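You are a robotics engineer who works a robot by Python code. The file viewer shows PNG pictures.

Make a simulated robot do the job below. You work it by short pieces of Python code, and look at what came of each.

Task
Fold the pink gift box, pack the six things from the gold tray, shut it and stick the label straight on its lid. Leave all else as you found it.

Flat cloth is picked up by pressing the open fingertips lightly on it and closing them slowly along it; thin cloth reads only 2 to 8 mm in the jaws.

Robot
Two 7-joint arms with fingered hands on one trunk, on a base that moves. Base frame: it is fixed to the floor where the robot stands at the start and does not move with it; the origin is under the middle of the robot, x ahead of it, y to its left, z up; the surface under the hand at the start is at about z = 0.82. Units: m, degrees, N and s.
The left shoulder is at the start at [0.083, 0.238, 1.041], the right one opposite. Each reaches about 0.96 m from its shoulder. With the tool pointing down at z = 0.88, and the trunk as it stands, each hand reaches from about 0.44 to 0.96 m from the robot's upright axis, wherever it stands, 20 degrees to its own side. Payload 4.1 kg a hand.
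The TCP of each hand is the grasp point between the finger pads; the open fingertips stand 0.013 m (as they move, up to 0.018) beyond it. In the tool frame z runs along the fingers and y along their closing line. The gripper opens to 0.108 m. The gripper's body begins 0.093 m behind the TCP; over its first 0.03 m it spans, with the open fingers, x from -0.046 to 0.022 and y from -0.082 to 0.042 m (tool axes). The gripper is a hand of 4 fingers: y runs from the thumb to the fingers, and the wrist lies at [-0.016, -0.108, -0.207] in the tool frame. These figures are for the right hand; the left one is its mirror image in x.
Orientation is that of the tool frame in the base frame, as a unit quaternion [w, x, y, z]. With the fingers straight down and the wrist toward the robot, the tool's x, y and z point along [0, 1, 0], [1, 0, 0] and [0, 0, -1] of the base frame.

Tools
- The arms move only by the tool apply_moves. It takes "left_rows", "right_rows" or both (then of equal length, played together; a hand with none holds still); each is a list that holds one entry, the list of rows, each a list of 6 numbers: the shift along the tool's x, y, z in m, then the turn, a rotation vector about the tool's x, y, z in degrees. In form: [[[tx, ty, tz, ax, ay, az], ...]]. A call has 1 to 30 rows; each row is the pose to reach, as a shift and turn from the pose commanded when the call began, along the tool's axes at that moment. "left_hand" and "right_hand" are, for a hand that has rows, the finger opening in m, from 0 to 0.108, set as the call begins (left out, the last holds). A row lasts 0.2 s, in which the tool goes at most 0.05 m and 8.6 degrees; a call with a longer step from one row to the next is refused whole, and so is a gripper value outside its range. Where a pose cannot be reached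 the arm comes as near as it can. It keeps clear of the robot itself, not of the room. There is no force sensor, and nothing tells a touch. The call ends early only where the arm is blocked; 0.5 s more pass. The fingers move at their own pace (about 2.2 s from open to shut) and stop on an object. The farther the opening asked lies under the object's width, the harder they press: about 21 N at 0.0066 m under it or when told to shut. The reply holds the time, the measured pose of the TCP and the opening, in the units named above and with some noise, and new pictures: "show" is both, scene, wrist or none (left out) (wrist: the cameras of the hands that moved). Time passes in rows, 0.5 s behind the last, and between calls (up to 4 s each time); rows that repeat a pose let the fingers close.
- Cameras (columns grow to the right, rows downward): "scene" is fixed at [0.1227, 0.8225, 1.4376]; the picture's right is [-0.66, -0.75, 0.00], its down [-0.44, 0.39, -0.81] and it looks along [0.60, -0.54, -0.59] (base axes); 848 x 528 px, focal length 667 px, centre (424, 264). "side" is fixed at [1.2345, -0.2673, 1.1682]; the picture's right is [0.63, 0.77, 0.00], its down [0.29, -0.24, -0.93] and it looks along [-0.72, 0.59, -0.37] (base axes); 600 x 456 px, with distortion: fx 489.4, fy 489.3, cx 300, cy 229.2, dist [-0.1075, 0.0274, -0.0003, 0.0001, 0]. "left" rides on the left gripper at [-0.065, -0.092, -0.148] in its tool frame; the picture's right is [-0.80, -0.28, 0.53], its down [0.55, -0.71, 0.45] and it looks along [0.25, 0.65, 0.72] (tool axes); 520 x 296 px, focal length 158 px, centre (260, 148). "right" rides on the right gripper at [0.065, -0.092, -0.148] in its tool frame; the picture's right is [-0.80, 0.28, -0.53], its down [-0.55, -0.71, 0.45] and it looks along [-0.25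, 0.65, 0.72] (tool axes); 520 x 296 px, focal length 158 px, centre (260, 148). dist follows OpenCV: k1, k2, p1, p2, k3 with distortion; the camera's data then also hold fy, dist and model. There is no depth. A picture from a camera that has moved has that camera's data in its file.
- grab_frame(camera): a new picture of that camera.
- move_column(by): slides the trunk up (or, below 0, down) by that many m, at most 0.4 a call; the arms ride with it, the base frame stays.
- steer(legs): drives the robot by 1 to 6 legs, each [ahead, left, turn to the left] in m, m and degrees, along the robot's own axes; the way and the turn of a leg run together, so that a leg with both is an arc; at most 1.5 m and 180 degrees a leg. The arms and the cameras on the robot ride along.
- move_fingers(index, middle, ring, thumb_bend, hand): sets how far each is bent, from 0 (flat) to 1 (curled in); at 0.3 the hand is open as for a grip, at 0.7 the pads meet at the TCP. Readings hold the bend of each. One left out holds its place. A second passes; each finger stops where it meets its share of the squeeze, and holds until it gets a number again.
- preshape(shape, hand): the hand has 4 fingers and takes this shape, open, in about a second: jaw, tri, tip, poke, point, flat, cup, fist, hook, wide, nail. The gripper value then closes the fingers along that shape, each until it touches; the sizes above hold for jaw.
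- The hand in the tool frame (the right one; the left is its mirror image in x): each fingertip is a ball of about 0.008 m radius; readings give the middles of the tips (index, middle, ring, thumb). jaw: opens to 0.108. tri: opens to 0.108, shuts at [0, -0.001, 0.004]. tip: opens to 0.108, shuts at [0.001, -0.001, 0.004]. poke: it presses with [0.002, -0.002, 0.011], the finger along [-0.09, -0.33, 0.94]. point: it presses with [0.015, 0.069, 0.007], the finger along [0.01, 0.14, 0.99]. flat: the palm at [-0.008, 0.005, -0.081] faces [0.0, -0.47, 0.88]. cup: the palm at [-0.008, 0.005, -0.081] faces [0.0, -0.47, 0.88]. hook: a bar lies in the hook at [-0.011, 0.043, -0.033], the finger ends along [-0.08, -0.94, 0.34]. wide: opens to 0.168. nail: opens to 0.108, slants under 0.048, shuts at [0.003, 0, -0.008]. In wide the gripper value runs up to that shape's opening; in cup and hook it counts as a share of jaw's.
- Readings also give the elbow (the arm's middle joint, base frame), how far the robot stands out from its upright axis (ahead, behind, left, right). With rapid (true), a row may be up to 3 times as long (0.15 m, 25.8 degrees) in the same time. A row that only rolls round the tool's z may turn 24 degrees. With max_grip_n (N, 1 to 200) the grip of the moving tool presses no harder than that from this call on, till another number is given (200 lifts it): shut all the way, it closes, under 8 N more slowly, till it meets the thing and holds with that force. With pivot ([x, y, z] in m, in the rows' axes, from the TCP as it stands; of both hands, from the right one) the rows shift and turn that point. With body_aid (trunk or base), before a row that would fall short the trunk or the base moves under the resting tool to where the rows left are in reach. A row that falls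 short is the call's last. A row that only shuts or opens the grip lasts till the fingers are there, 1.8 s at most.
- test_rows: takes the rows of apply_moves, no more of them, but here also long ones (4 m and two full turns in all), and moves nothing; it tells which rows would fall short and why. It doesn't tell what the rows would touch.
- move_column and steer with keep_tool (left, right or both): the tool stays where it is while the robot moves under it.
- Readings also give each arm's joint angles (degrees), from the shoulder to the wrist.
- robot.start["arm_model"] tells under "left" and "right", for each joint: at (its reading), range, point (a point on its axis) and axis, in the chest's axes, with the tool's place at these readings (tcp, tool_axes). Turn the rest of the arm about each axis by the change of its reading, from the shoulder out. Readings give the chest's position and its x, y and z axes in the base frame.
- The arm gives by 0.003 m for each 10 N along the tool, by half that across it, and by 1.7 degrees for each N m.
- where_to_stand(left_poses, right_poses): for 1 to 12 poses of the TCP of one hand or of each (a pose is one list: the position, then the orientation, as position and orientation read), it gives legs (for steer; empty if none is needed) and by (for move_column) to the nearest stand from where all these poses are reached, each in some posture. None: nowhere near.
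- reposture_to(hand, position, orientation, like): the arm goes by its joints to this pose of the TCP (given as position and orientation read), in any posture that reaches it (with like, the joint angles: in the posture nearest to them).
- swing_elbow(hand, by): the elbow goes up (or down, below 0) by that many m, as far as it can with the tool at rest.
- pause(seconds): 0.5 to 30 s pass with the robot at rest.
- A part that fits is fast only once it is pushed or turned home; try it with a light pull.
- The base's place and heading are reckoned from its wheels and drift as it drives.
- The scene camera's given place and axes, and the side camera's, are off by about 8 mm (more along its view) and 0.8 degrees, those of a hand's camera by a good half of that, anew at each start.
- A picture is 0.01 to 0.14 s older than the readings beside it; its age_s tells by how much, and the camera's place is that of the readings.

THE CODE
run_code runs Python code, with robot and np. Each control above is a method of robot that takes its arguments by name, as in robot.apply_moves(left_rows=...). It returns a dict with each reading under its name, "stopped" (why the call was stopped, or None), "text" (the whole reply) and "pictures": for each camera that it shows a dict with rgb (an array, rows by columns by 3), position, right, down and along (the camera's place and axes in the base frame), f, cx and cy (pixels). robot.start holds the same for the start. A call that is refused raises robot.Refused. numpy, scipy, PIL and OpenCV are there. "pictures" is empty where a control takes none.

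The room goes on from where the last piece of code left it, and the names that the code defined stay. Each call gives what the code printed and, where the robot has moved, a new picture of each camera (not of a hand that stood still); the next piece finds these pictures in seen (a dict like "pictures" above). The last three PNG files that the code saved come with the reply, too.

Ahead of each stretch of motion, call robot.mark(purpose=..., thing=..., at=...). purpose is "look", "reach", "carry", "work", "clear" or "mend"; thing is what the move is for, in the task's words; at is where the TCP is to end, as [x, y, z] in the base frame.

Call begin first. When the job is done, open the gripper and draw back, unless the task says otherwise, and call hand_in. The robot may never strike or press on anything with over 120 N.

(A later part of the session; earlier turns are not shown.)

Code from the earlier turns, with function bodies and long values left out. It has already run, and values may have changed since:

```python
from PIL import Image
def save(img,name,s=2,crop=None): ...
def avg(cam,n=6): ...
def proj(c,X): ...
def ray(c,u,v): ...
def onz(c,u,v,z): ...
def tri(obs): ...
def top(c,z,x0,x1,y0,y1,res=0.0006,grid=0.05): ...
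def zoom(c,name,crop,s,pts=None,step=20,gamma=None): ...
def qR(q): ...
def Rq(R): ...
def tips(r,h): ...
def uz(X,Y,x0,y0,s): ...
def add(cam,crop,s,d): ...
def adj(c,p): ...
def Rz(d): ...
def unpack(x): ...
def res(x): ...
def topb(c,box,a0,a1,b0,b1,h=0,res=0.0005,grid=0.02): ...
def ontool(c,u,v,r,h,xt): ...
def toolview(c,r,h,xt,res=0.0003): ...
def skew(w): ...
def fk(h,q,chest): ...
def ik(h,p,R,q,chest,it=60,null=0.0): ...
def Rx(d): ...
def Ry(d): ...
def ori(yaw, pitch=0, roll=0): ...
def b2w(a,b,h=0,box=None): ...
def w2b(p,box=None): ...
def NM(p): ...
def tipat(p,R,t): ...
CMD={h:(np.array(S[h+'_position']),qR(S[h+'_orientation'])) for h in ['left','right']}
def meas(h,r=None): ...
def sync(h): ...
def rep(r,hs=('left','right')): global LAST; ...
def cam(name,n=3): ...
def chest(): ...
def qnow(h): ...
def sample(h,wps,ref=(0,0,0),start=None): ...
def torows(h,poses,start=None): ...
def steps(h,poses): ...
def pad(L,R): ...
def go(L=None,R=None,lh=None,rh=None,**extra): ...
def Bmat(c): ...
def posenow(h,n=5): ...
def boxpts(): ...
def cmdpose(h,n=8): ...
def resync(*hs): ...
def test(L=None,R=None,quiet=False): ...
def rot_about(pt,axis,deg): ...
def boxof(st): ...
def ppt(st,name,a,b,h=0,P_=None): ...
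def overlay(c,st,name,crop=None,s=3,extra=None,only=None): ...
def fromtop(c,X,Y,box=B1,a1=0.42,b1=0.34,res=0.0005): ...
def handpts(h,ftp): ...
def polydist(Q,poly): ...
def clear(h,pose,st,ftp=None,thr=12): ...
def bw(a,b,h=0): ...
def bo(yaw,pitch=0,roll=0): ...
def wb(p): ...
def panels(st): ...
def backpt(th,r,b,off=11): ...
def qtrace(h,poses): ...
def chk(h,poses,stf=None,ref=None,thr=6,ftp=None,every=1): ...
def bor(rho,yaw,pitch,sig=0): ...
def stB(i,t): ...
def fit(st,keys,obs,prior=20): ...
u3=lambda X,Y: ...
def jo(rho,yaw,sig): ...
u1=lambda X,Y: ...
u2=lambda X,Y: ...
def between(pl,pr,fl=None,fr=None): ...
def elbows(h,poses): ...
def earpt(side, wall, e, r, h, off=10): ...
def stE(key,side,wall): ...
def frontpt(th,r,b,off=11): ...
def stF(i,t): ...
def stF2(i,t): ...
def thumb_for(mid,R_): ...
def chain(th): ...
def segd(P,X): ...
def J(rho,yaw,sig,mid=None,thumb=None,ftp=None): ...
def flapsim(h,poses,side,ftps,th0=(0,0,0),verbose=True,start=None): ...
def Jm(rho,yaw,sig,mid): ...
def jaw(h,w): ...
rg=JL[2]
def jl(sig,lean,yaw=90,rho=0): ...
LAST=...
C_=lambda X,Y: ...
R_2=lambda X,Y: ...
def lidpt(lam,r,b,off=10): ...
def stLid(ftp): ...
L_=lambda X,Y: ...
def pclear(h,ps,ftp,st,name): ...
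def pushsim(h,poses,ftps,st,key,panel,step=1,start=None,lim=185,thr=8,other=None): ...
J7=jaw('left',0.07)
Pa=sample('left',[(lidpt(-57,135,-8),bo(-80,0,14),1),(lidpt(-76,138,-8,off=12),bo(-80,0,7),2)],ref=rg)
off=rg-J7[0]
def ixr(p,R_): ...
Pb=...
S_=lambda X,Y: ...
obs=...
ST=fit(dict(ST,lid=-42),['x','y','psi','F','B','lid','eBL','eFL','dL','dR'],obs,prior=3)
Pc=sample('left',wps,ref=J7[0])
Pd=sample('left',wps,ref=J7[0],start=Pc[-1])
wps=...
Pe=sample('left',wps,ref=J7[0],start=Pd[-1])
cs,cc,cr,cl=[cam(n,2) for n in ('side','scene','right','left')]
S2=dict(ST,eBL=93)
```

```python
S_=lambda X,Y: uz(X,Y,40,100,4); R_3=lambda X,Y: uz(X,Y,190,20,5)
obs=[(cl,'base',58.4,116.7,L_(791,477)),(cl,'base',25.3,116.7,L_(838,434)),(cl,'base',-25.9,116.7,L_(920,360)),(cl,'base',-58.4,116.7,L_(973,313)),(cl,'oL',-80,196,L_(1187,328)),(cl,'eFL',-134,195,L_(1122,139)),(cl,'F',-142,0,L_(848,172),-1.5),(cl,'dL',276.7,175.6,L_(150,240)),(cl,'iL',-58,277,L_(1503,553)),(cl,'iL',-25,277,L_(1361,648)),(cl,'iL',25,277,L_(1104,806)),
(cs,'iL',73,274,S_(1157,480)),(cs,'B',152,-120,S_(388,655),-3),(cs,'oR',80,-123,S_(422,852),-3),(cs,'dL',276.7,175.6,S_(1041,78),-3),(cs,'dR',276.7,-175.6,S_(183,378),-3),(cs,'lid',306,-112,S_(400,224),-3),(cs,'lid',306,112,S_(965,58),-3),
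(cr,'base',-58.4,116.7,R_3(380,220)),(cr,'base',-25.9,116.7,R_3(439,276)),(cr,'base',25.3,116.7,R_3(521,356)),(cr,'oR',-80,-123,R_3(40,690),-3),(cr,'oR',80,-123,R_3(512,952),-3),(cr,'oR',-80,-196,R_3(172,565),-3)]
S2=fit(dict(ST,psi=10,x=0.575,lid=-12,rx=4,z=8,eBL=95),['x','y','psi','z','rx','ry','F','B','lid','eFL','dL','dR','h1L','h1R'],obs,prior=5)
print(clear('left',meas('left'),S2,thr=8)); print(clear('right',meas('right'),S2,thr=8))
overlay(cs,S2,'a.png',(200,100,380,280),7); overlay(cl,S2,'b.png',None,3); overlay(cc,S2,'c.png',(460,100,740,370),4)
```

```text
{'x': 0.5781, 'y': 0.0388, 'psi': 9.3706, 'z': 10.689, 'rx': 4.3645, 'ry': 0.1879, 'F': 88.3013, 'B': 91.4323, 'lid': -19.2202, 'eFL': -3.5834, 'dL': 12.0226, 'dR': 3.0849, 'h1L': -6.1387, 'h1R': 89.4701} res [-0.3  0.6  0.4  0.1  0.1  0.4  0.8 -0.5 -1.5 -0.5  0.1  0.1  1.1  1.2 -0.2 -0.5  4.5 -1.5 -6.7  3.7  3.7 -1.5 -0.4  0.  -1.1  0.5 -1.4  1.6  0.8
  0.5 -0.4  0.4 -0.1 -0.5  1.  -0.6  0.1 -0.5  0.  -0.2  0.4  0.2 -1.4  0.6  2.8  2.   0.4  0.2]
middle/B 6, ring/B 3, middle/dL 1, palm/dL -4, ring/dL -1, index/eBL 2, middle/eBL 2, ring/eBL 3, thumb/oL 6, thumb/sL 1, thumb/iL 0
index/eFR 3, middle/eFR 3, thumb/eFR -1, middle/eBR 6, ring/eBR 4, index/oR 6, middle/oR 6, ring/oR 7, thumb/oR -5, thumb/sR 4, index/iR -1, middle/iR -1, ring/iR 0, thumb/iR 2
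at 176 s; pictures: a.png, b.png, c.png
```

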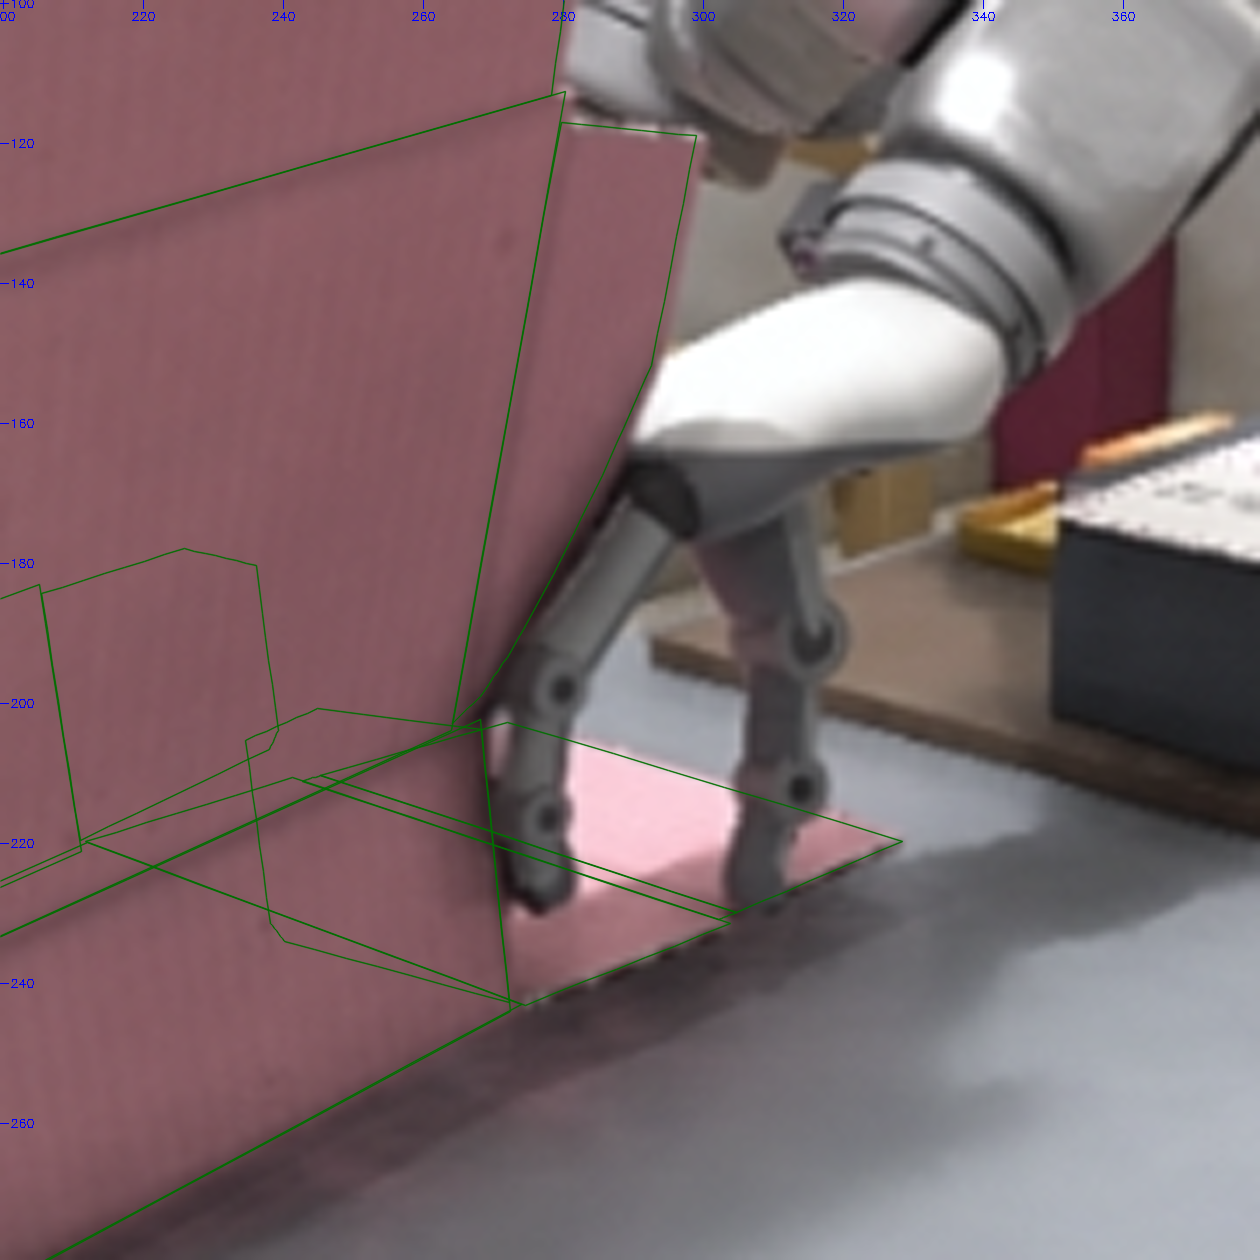

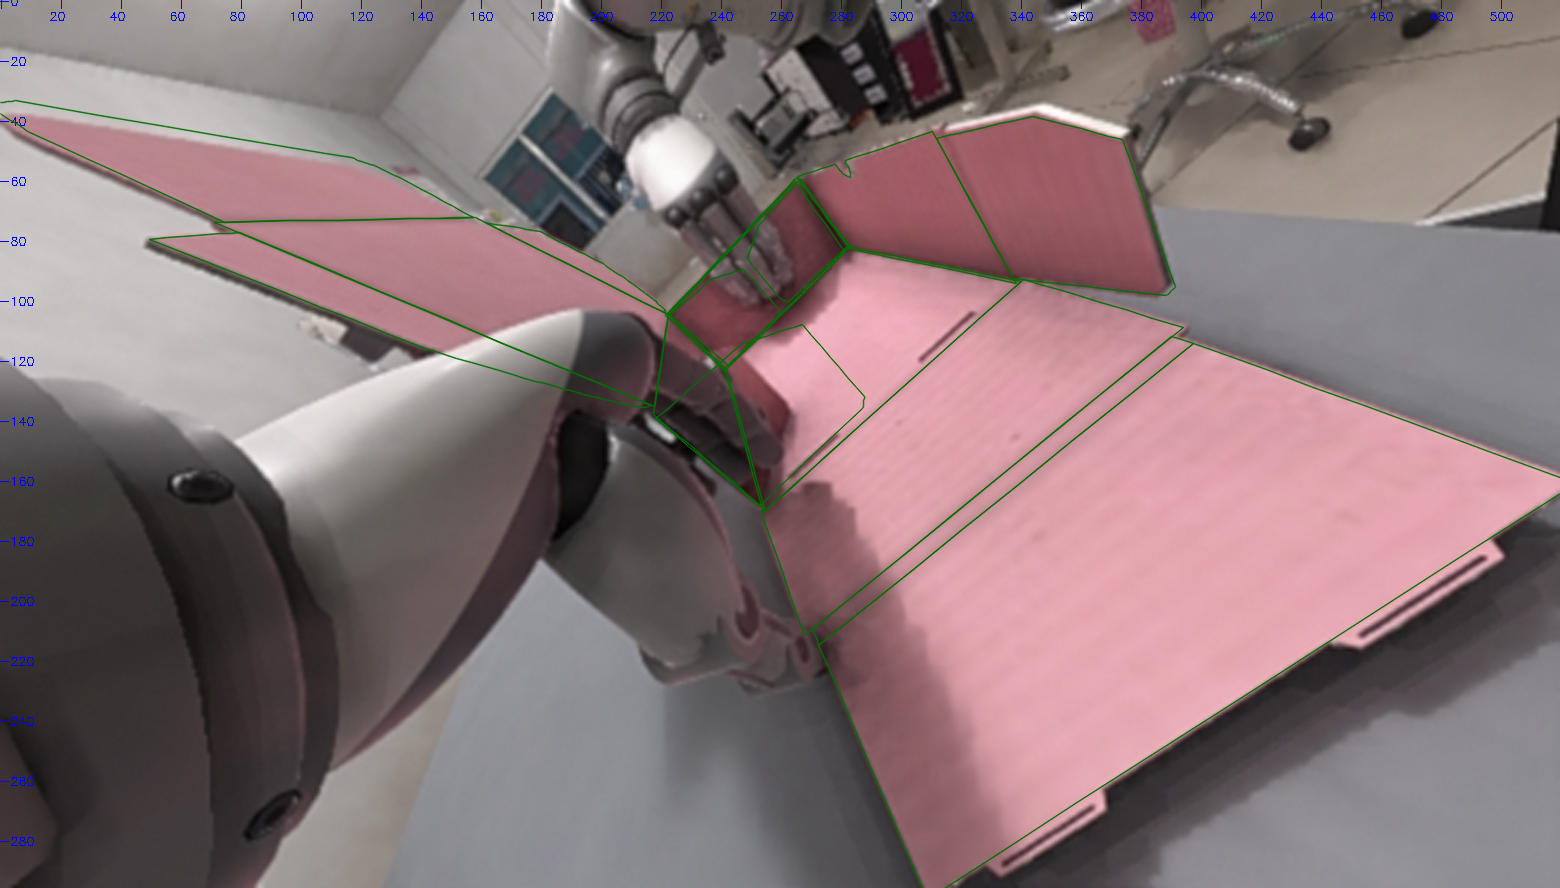

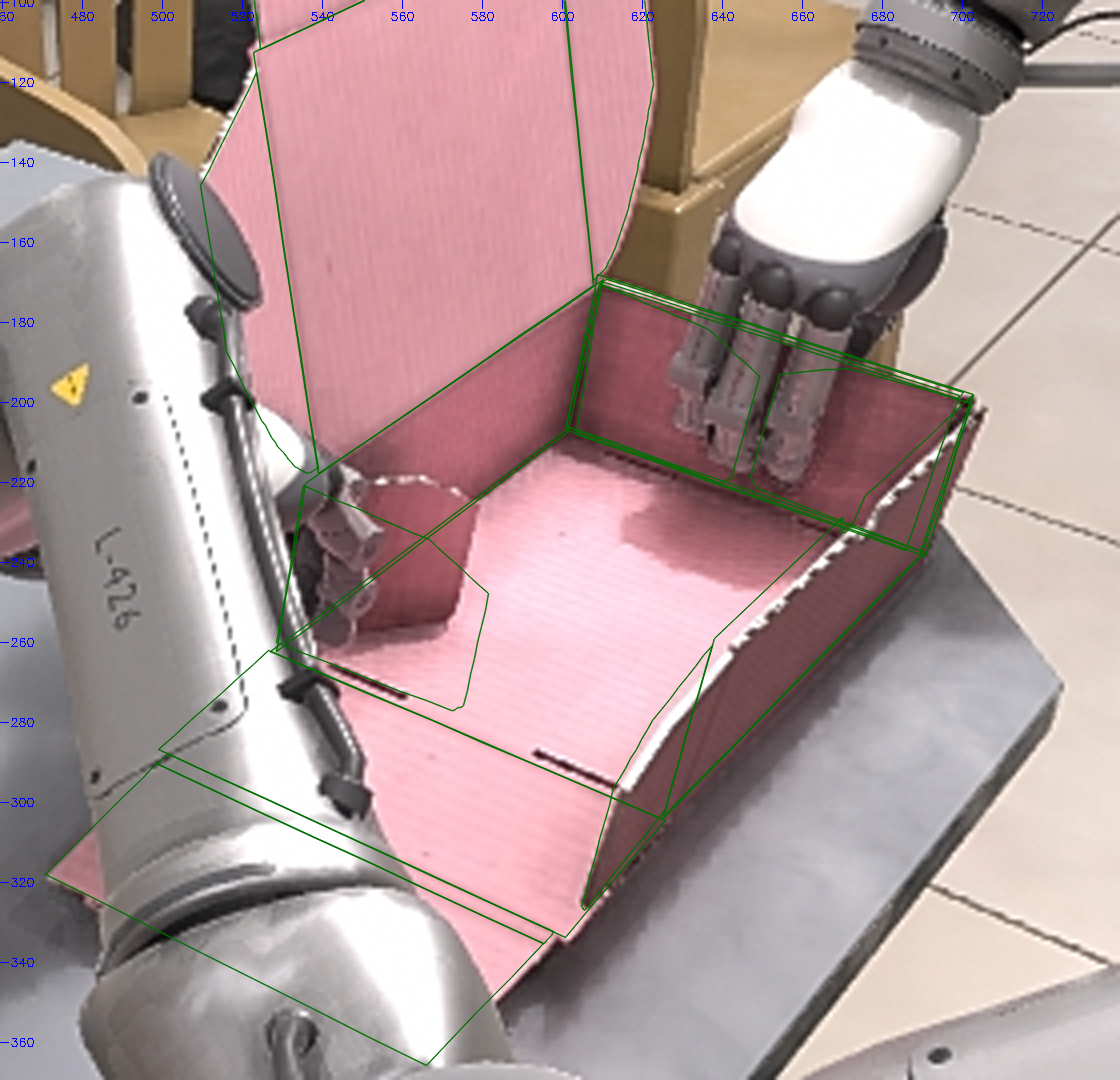

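```python
ST=dict(S2,z=0,rx=0,ry=0,h1L=0,eBL=125,h1R=90)
print(np.round(wb(tips(LAST,'left')),1)); p,R=CMD['left']; print(np.round(wb(p+J7@R.T),1))
R2=bo(-90,12,8)
P1=sample('left',[(bw(36,150,42),R,2),(bw(4,150,44),Rz(4)@R,2),(bw(-2,134,44),R2,2)],ref=J7[0])
for i,ps in enumerate(P1): print(i,np.round(wb(ps[0]+J7@ps[1].T))[[0,2,3]].astype(int).tolist(),clear('left',ps,dict(ST,lid=-19,eBL=88),J7,10),'/',clear('left',ps,dict(ST,lid=-38,eBL=88),J7,10))
test(P1)
```

```text
[[ 50.8 127.4  43.9]
 [ 70.2 132.2  44.6]
 [ 88.8 125.   51.2]
 [ 78.8 208.3  25.2]]
[[ 50.5 124.7  44. ]
 [ 68.8 121.9  45.4]
 [ 86.3 120.5  51.4]
 [ 77.  204.5  24.5]]
0 [[45, 142, 43], [81, 137, 50], [72, 221, 23]] ring/B 8, middle/dL 7, palm/dL -16, ring/dL -12, middle/eBL 6, ring/eBL 8 / ring/B 8, palm/dL 3, ring/dL -8, middle/eBL 6, ring/eBL 8
1 [[36, 150, 42], [72, 146, 49], [62, 230, 23]] palm/dL -4, ring/dL -4 / ring/dL 4
2 [[18, 151, 43], [54, 148, 50], [42, 232, 24]]  / 
3 [[4, 150, 44], [40, 148, 51], [25, 231, 25]]  / 
4 [[1, 144, 44], [36, 144, 52], [18, 227, 27]] middle/eBL 9 / middle/eBL 9
5 [[-2, 134, 44], [34, 135, 53], [13, 218, 30]] index/eBL 3, middle/eBL 1, ring/eBL 3 / index/eBL 3, middle/eBL 1, ring/eBL 3
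left 6 [0.02  3.199]
every row is in reach
at 176 s; pictures: scene, side
```

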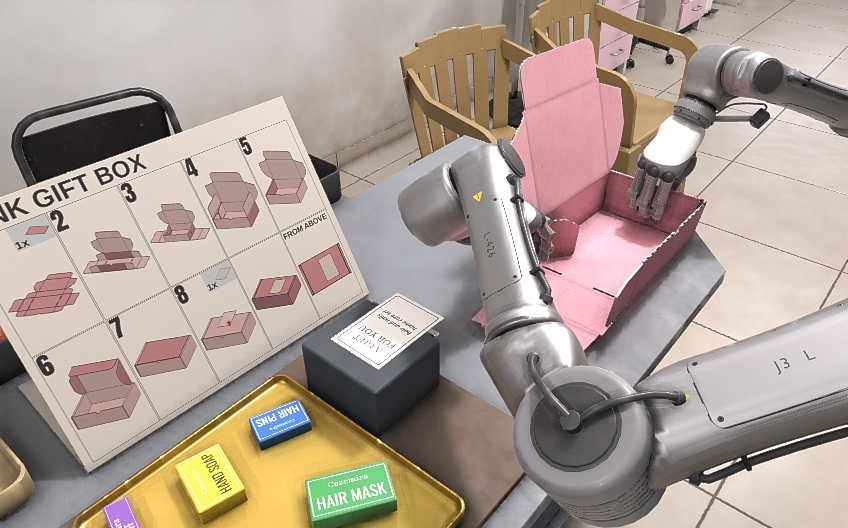

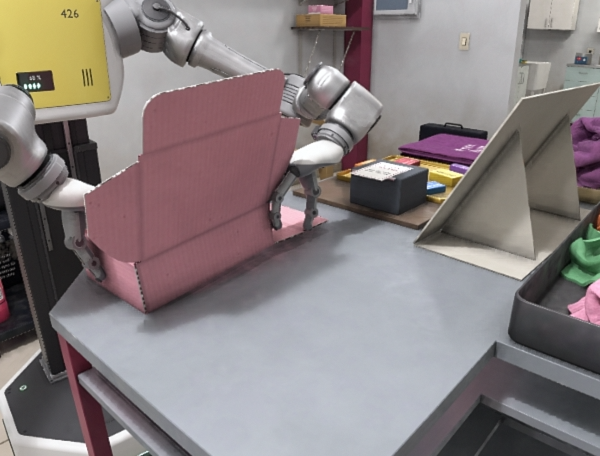

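```python
P1=sample('left',[(bw(48,160,44),R,2),(bw(2,158,44),bo(-92,13,6),3)],ref=J7[0])
if test(P1):
    robot.mark(purpose='mend',thing='left dust flap of the pink gift box (caught on the knuckles)',at=[float(v) for v in P1[-1][0]])
    r=go(P1,None)
    cs,cc,cr,cl=[cam(n,2) for n in ('side','scene','right','left')]
    S2=dict(ST,eBL=70,lid=-36)
    overlay(cc,S2,'c.png',(460,100,740,370),4); overlay(cs,S2,'a.png',(40,100,400,380),4); overlay(cl,S2,'b.png',None,3)
```

```text
left 5 [0.024 2.339]
every row is in reach
t 177.7 stopped None chest [0.0047, 0.0016, 1.1872]
  left p [0.5575 0.2387 0.8624] err mm [-0.3  0.4 -0.2] deg [0.  0.3 0.1] w 0.0682 jaw [0.44, 0.44, 0.44, 0.46] q [25.1, 59.3, -25.6, 114.5, 96.7, -61.1, -48.1] elb [0.2282, 0.5489, 1.0191]
at 178 s; pictures: scene, left, side, c.png, a.png, b.png
```

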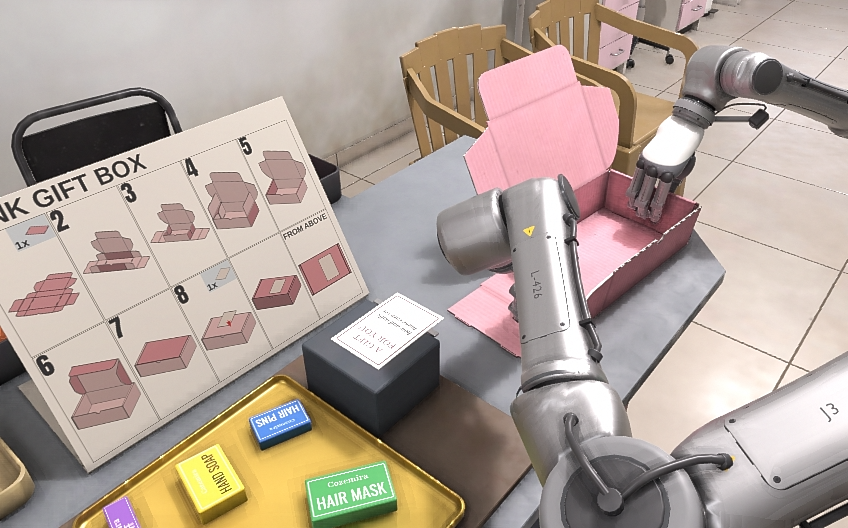

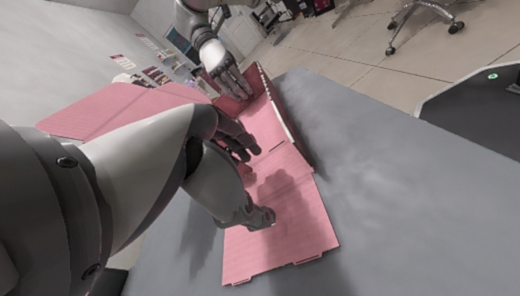

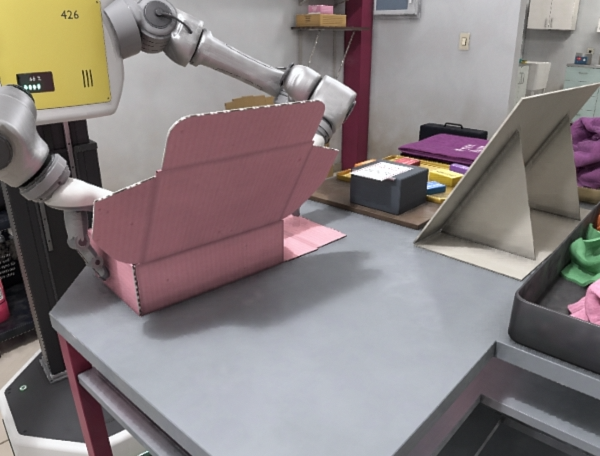

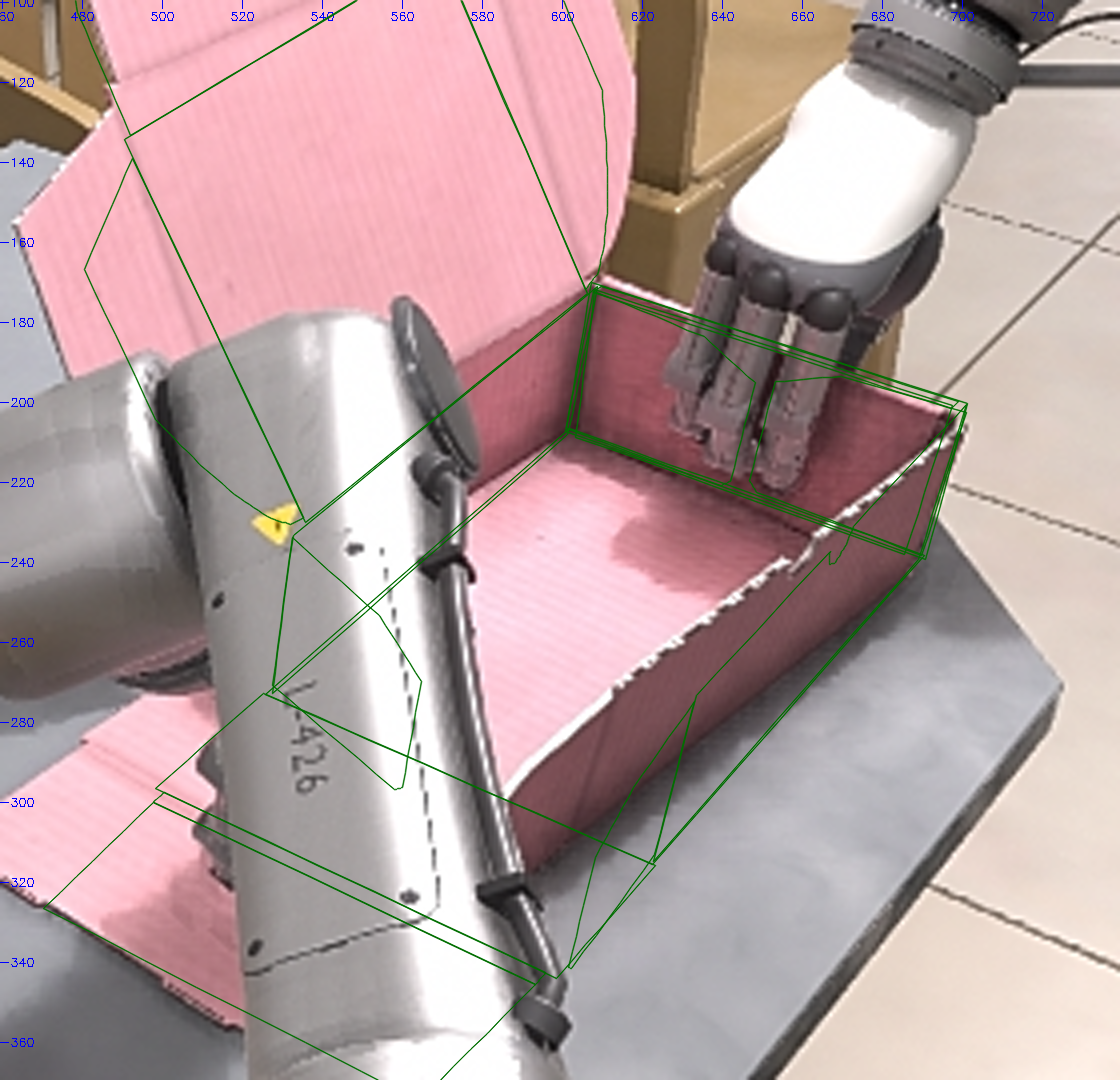

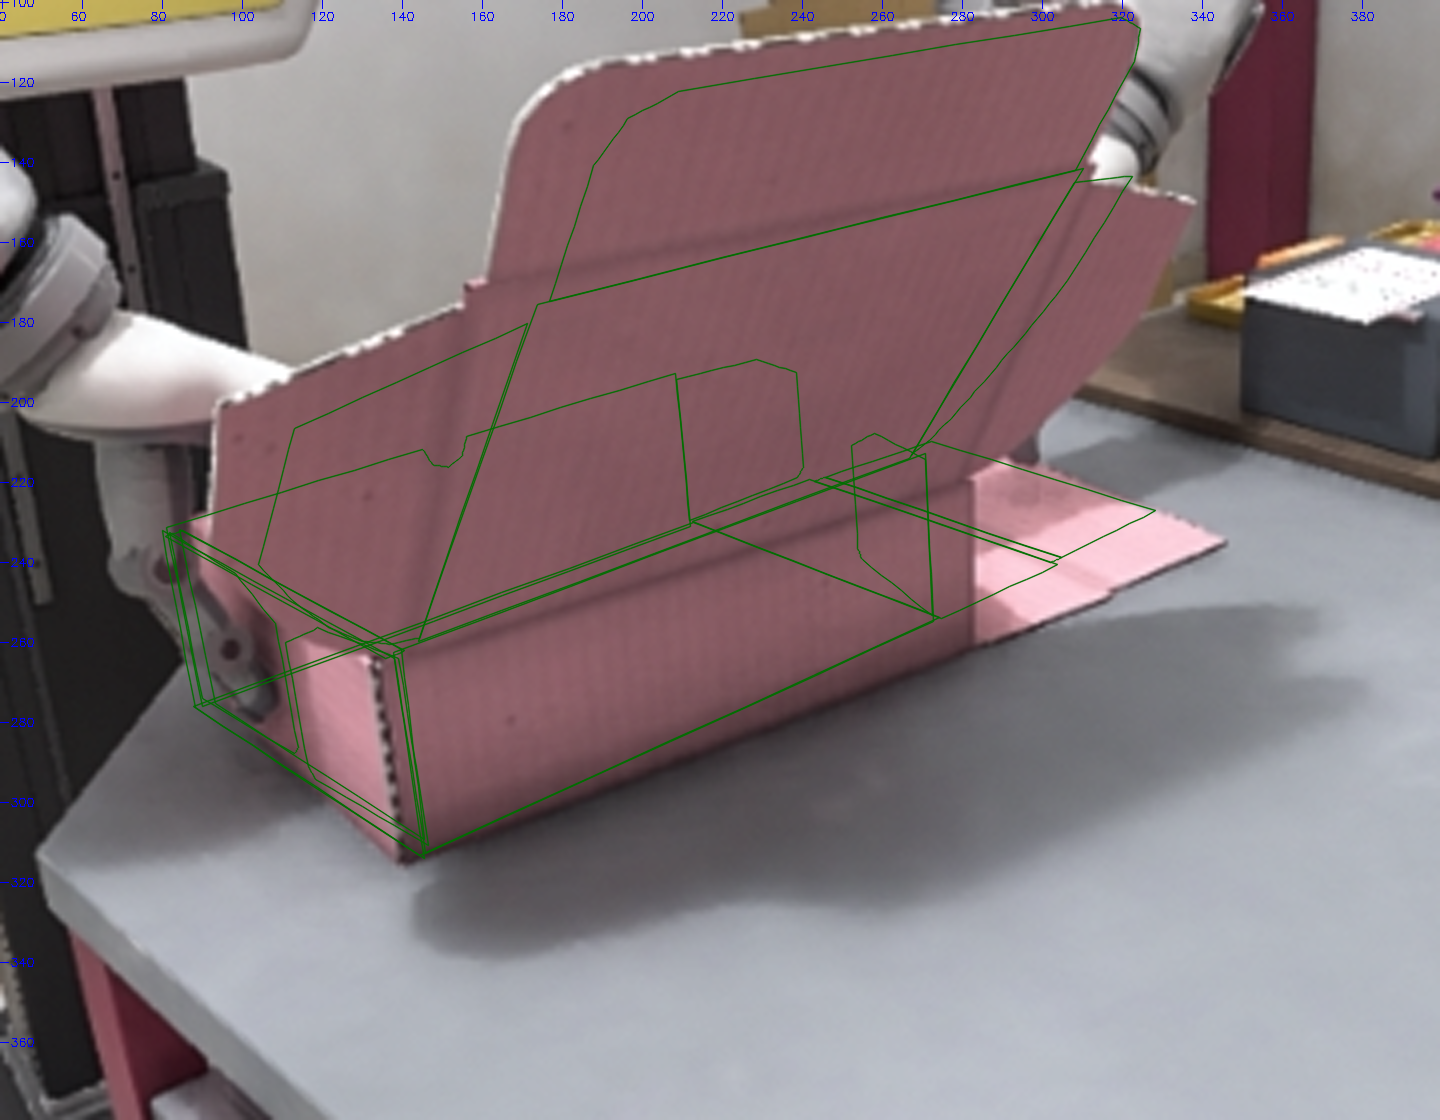

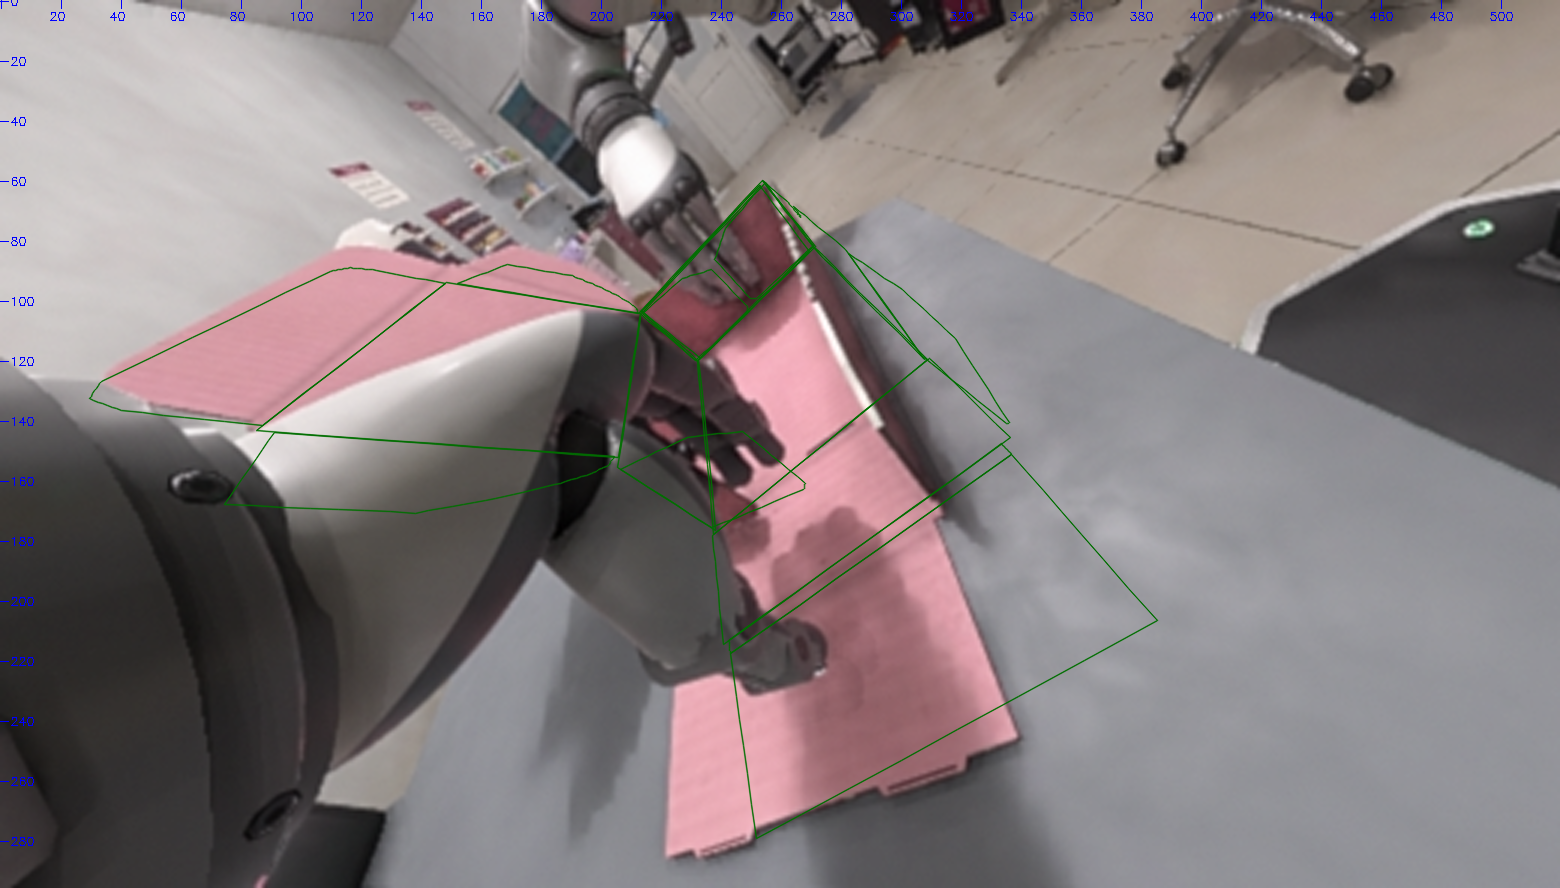

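```python
C_=lambda X,Y: uz(X,Y,460,100,4)
obs=[(cl,'base',-25.9,116.7,L_(808,455)),(cl,'base',-58.4,116.7,L_(853,421)),(cl,'iL',73,274,L_(665,855)),(cl,'iL',-73,274,L_(1019,738)),(cl,'oL',-80,196,L_(943,514)),(cl,'eFL',-134,195,L_(879,427),-1.5),
(cs,'iL',73,274,S_(1228,543)),(cs,'B',152,-120,S_(377,660),-3),(cs,'oR',80,-123,S_(402,865),-3),(cs,'dL',276.7,175.6,S_(1196,202),-3),(cs,'dR',276.7,-175.6,S_(217,404),-3),(cs,'lid',306,-112,S_(466,285),-3),(cs,'lid',306,112,S_(1097,165),-3),(cs,'B',152,120,S_(972,480),-3),
(cc,'dL',276.7,175.6,C_(18,222)),(cc,'F',-152.6,10.5,C_(783,563),-1.5),(cc,'F',-152.6,120,C_(614,690),-1.5),(cc,'oL',80,196,C_(80,741))]
ST=fit(dict(ST,psi=2,x=0.592,lid=-30),['x','y','psi','F','B','lid','eFL','dL','dR'],obs,prior=5)
print(np.round(wb(tips(LAST,'left')),1))
ims=[overlay(cl,dict(ST,eBL=e),None,(205,130,285,210),6,only=['eBL']) for e in (60,70,80)]
Image.fromarray(np.hstack(ims)).save('a.png')
ims=[overlay(cr,dict(ST,eBL=e),None,(270,60,350,140),6,only=['eBL']) for e in (60,70,80)]
Image.fromarray(np.hstack(ims)).save('b.png')
zoom(cc,'c.png',(580,160,720,260),9,gamma=0.8);
```

```text
{'x': 0.5916, 'y': 0.0437, 'psi': 2.4403, 'F': 84.8487, 'B': 89.2423, 'lid': -28.1368, 'eFL': -1.2933, 'dL': 0.271, 'dR': 5.6248} res [-0.2 -0.1  0.4  0.4  0.4  1.4 -0.1  0.9 -0.7 -0.2  0.1  0.2 -0.5 -0.6  1.6  0.8 -1.3  0.5 -0.5  0.5 -0.5  0.2  0.3  0.6 -0.9 -0.1  0.3 -0.4  0.3
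  0.8  1.1 -1.3  0.1 -0.8  1.  -1. ]
[[-31.7 153.6  44. ]
 [-13.8 155.3  45.6]
 [  3.9 156.7  51.2]
 [-24.2 236.6  28. ]]
at 178 s; pictures: a.png, b.png, c.png
```

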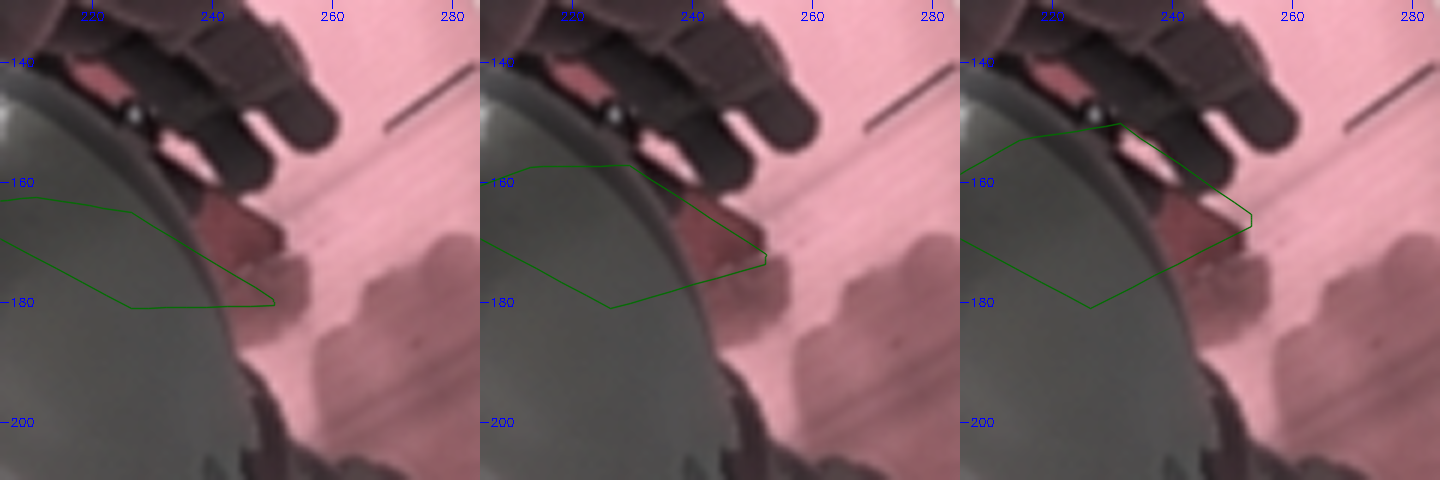

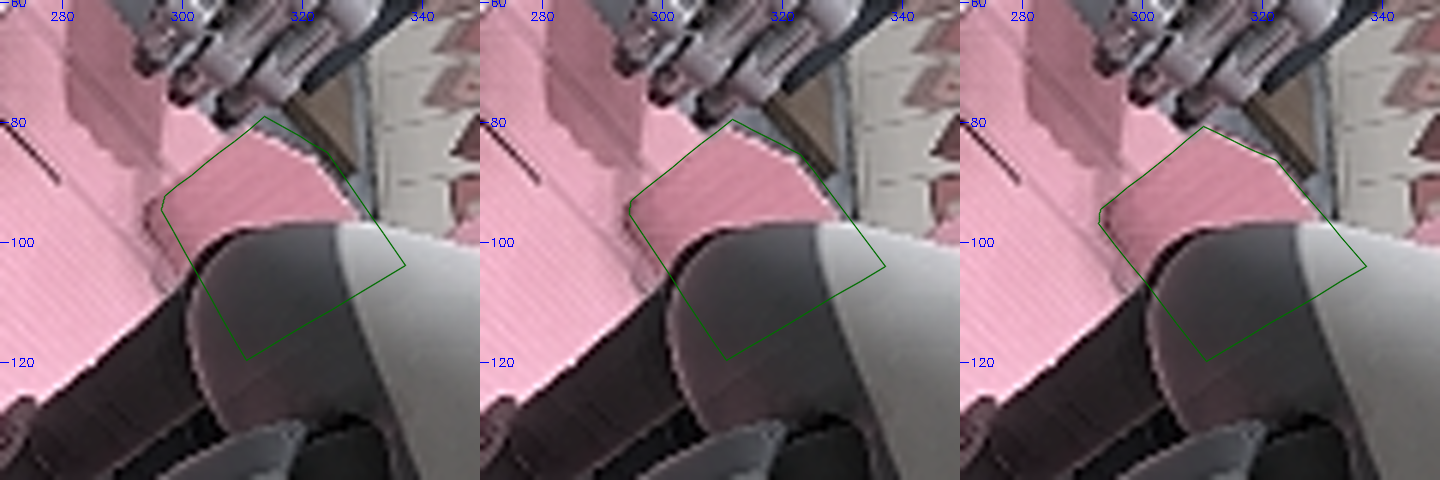

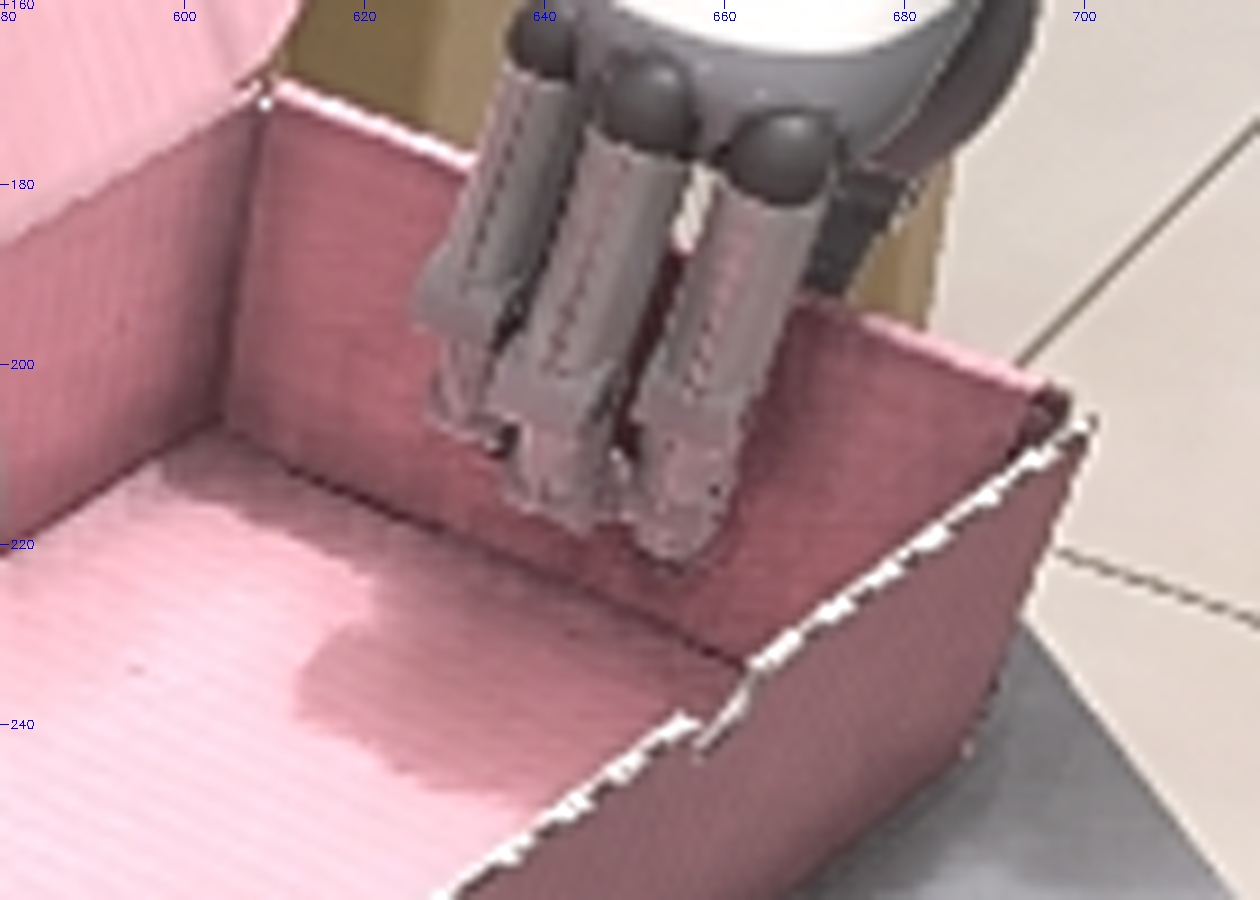

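```python
ST['eBL']=74
wps=[(bw(-2,150,44),bo(-88,14,6),2),(bw(3,122,43),bo(-88,15,6),2),(bw(6,95,42),bo(-88,16,6),2),(bw(20,78,40),bo(-88,16,6),2)]
Pc=sample('left',wps,ref=J7[0])
s=pushsim('left',Pc,J7,ST,'eBL','eBL',thr=12)
wps=[(bw(2,108,43),bo(-88,15,5),2),(bw(-14,165,46),bo(-87,14,3),2),(bw(-66,222,48),bo(-86,14,2),2),(bw(-128,220,46),bo(-85,14,2),2),(bw(-140,180,42),bo(-85,14,2),2)]
Pd=sample('left',wps,ref=J7[0],start=Pc[-1])
if test(Pc+Pd):
    robot.mark(purpose='work',thing='left back ear of the pink gift box',at=[float(v) for v in Pc[-1][0]])
    r=go(Pc,None); cr1=cam('right',1); cl1=cam('left',1)
    Image.fromarray(np.hstack([overlay(cr1,dict(ST,eBL=155),None,(240,20,400,180),4),overlay(cl1,dict(ST,eBL=155),None,(200,60,360,220),4)])).save('a.png')
```

```text
0 eBL 74 [[-13, 152, 44], [23, 155, 52], [-3, 236, 27]] middle/eBL 2, ring/eBL 8 | [ 28  57 -26 109  99 -63 -52   0]
1 eBL 74 [[-2, 150, 44], [34, 152, 52], [10, 234, 26]] index/eBL 4, middle/eBL 1, ring/eBL 8 | [ 30  56 -27 106 100 -65 -55   0]
2 eBL 83 [[1, 139, 44], [37, 141, 52], [13, 222, 25]] index/eBL 1, middle/eBL 0, ring/eBL 6 | [ 31  54 -27 105 100 -65 -54   0]
3 eBL 99 [[3, 122, 43], [39, 124, 51], [15, 205, 24]] index/eBL 4, middle/eBL 0, ring/eBL 1 | [ 32  53 -28 106  98 -64 -53   0]
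4 eBL 118 [[4, 108, 43], [40, 110, 51], [16, 191, 23]] middle/eBL 6, ring/eBL 0 | [ 32  52 -29 106  97 -63 -52   0]
5 eBL 134 [[6, 95, 42], [42, 97, 50], [18, 178, 21]] middle/eBL 11, ring/eBL 1 | [ 33  50 -30 106  96 -62 -51   0]
6 eBL 147 [[11, 85, 41], [47, 88, 49], [23, 168, 21]] ring/eBL 0 | [ 34  49 -31 105  95 -62 -51   0]
7 eBL 161 [[20, 78, 40], [56, 80, 48], [32, 161, 19]] ring/eBL 0, thumb/oL 11 | [ 35  48 -32 103  95 -62 -51   0]
left 18 [0.042 1.597]
every row is in reach
t 179.8 stopped None chest [0.0051, 0.0014, 1.1871]
  left p [0.615  0.1662 0.8566] err mm [0.7 1.  0.2] deg [-0.1  0.2 -0.3] w 0.0683 jaw [0.44, 0.44, 0.44, 0.45] q [34.8, 48.1, -30.9, 103.7, 95.0, -62.8, -50.6] elb [0.2973, 0.4932, 0.995]
at 180 s; pictures: scene, left, side, a.png
```

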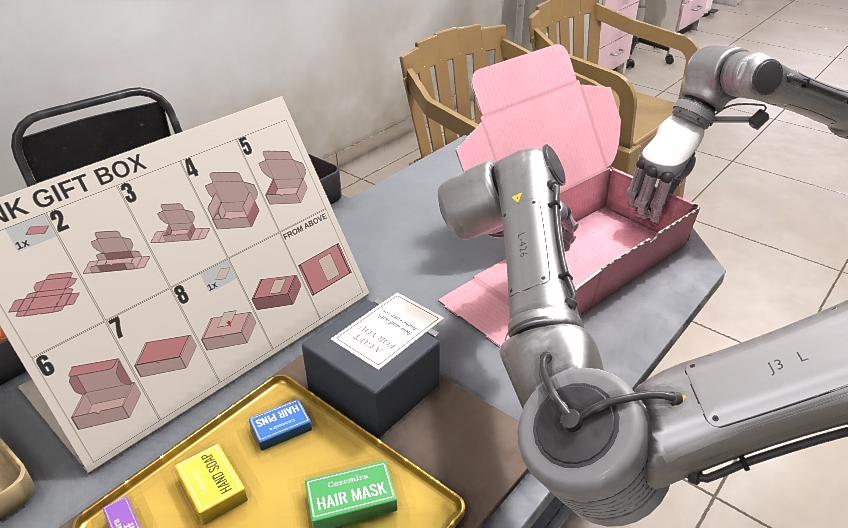

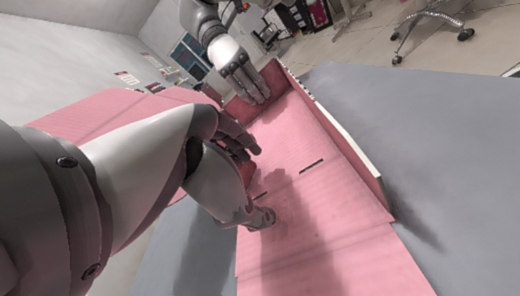

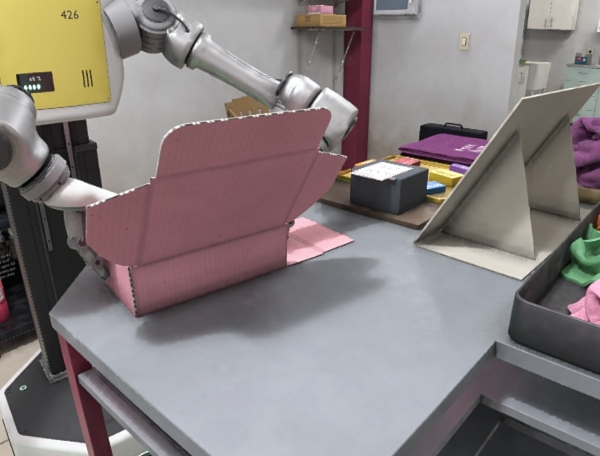

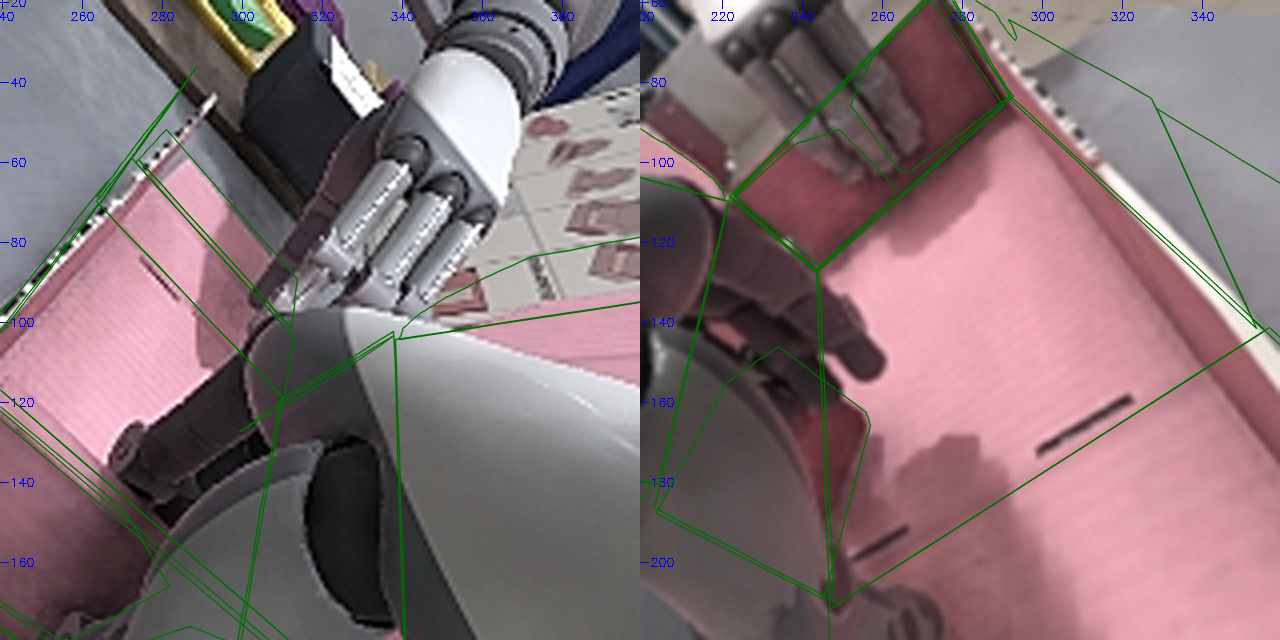

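```python
robot.mark(purpose='reach',thing='left front ear of the pink gift box',at=[float(v) for v in Pd[-1][0]])
r=go(Pd,None)
cs,cc,cr,cl=[cam(n,2) for n in ('side','scene','right','left')]
S2=dict(ST,eBL=84)
overlay(cc,S2,'c.png',(430,100,740,380),4); overlay(cs,S2,'a.png',(40,100,400,380),4); overlay(cr,S2,'b.png',(190,20,370,240),5)
```

```text
t 183.0 stopped None chest [0.002, 0.0009, 1.1876]
  left p [0.446  0.2605 0.8611] err mm [-1.2 -0.2  1.8] deg [ 0.1  0.1 -0.3] w 0.0684 jaw [0.44, 0.44, 0.44, 0.45] q [8.8, 69.5, -17.9, 129.0, 102.1, -55.9, -47.4] elb [0.138, 0.5916, 1.0498]
at 183 s; pictures: scene, left, side, c.png, a.png, b.png
```

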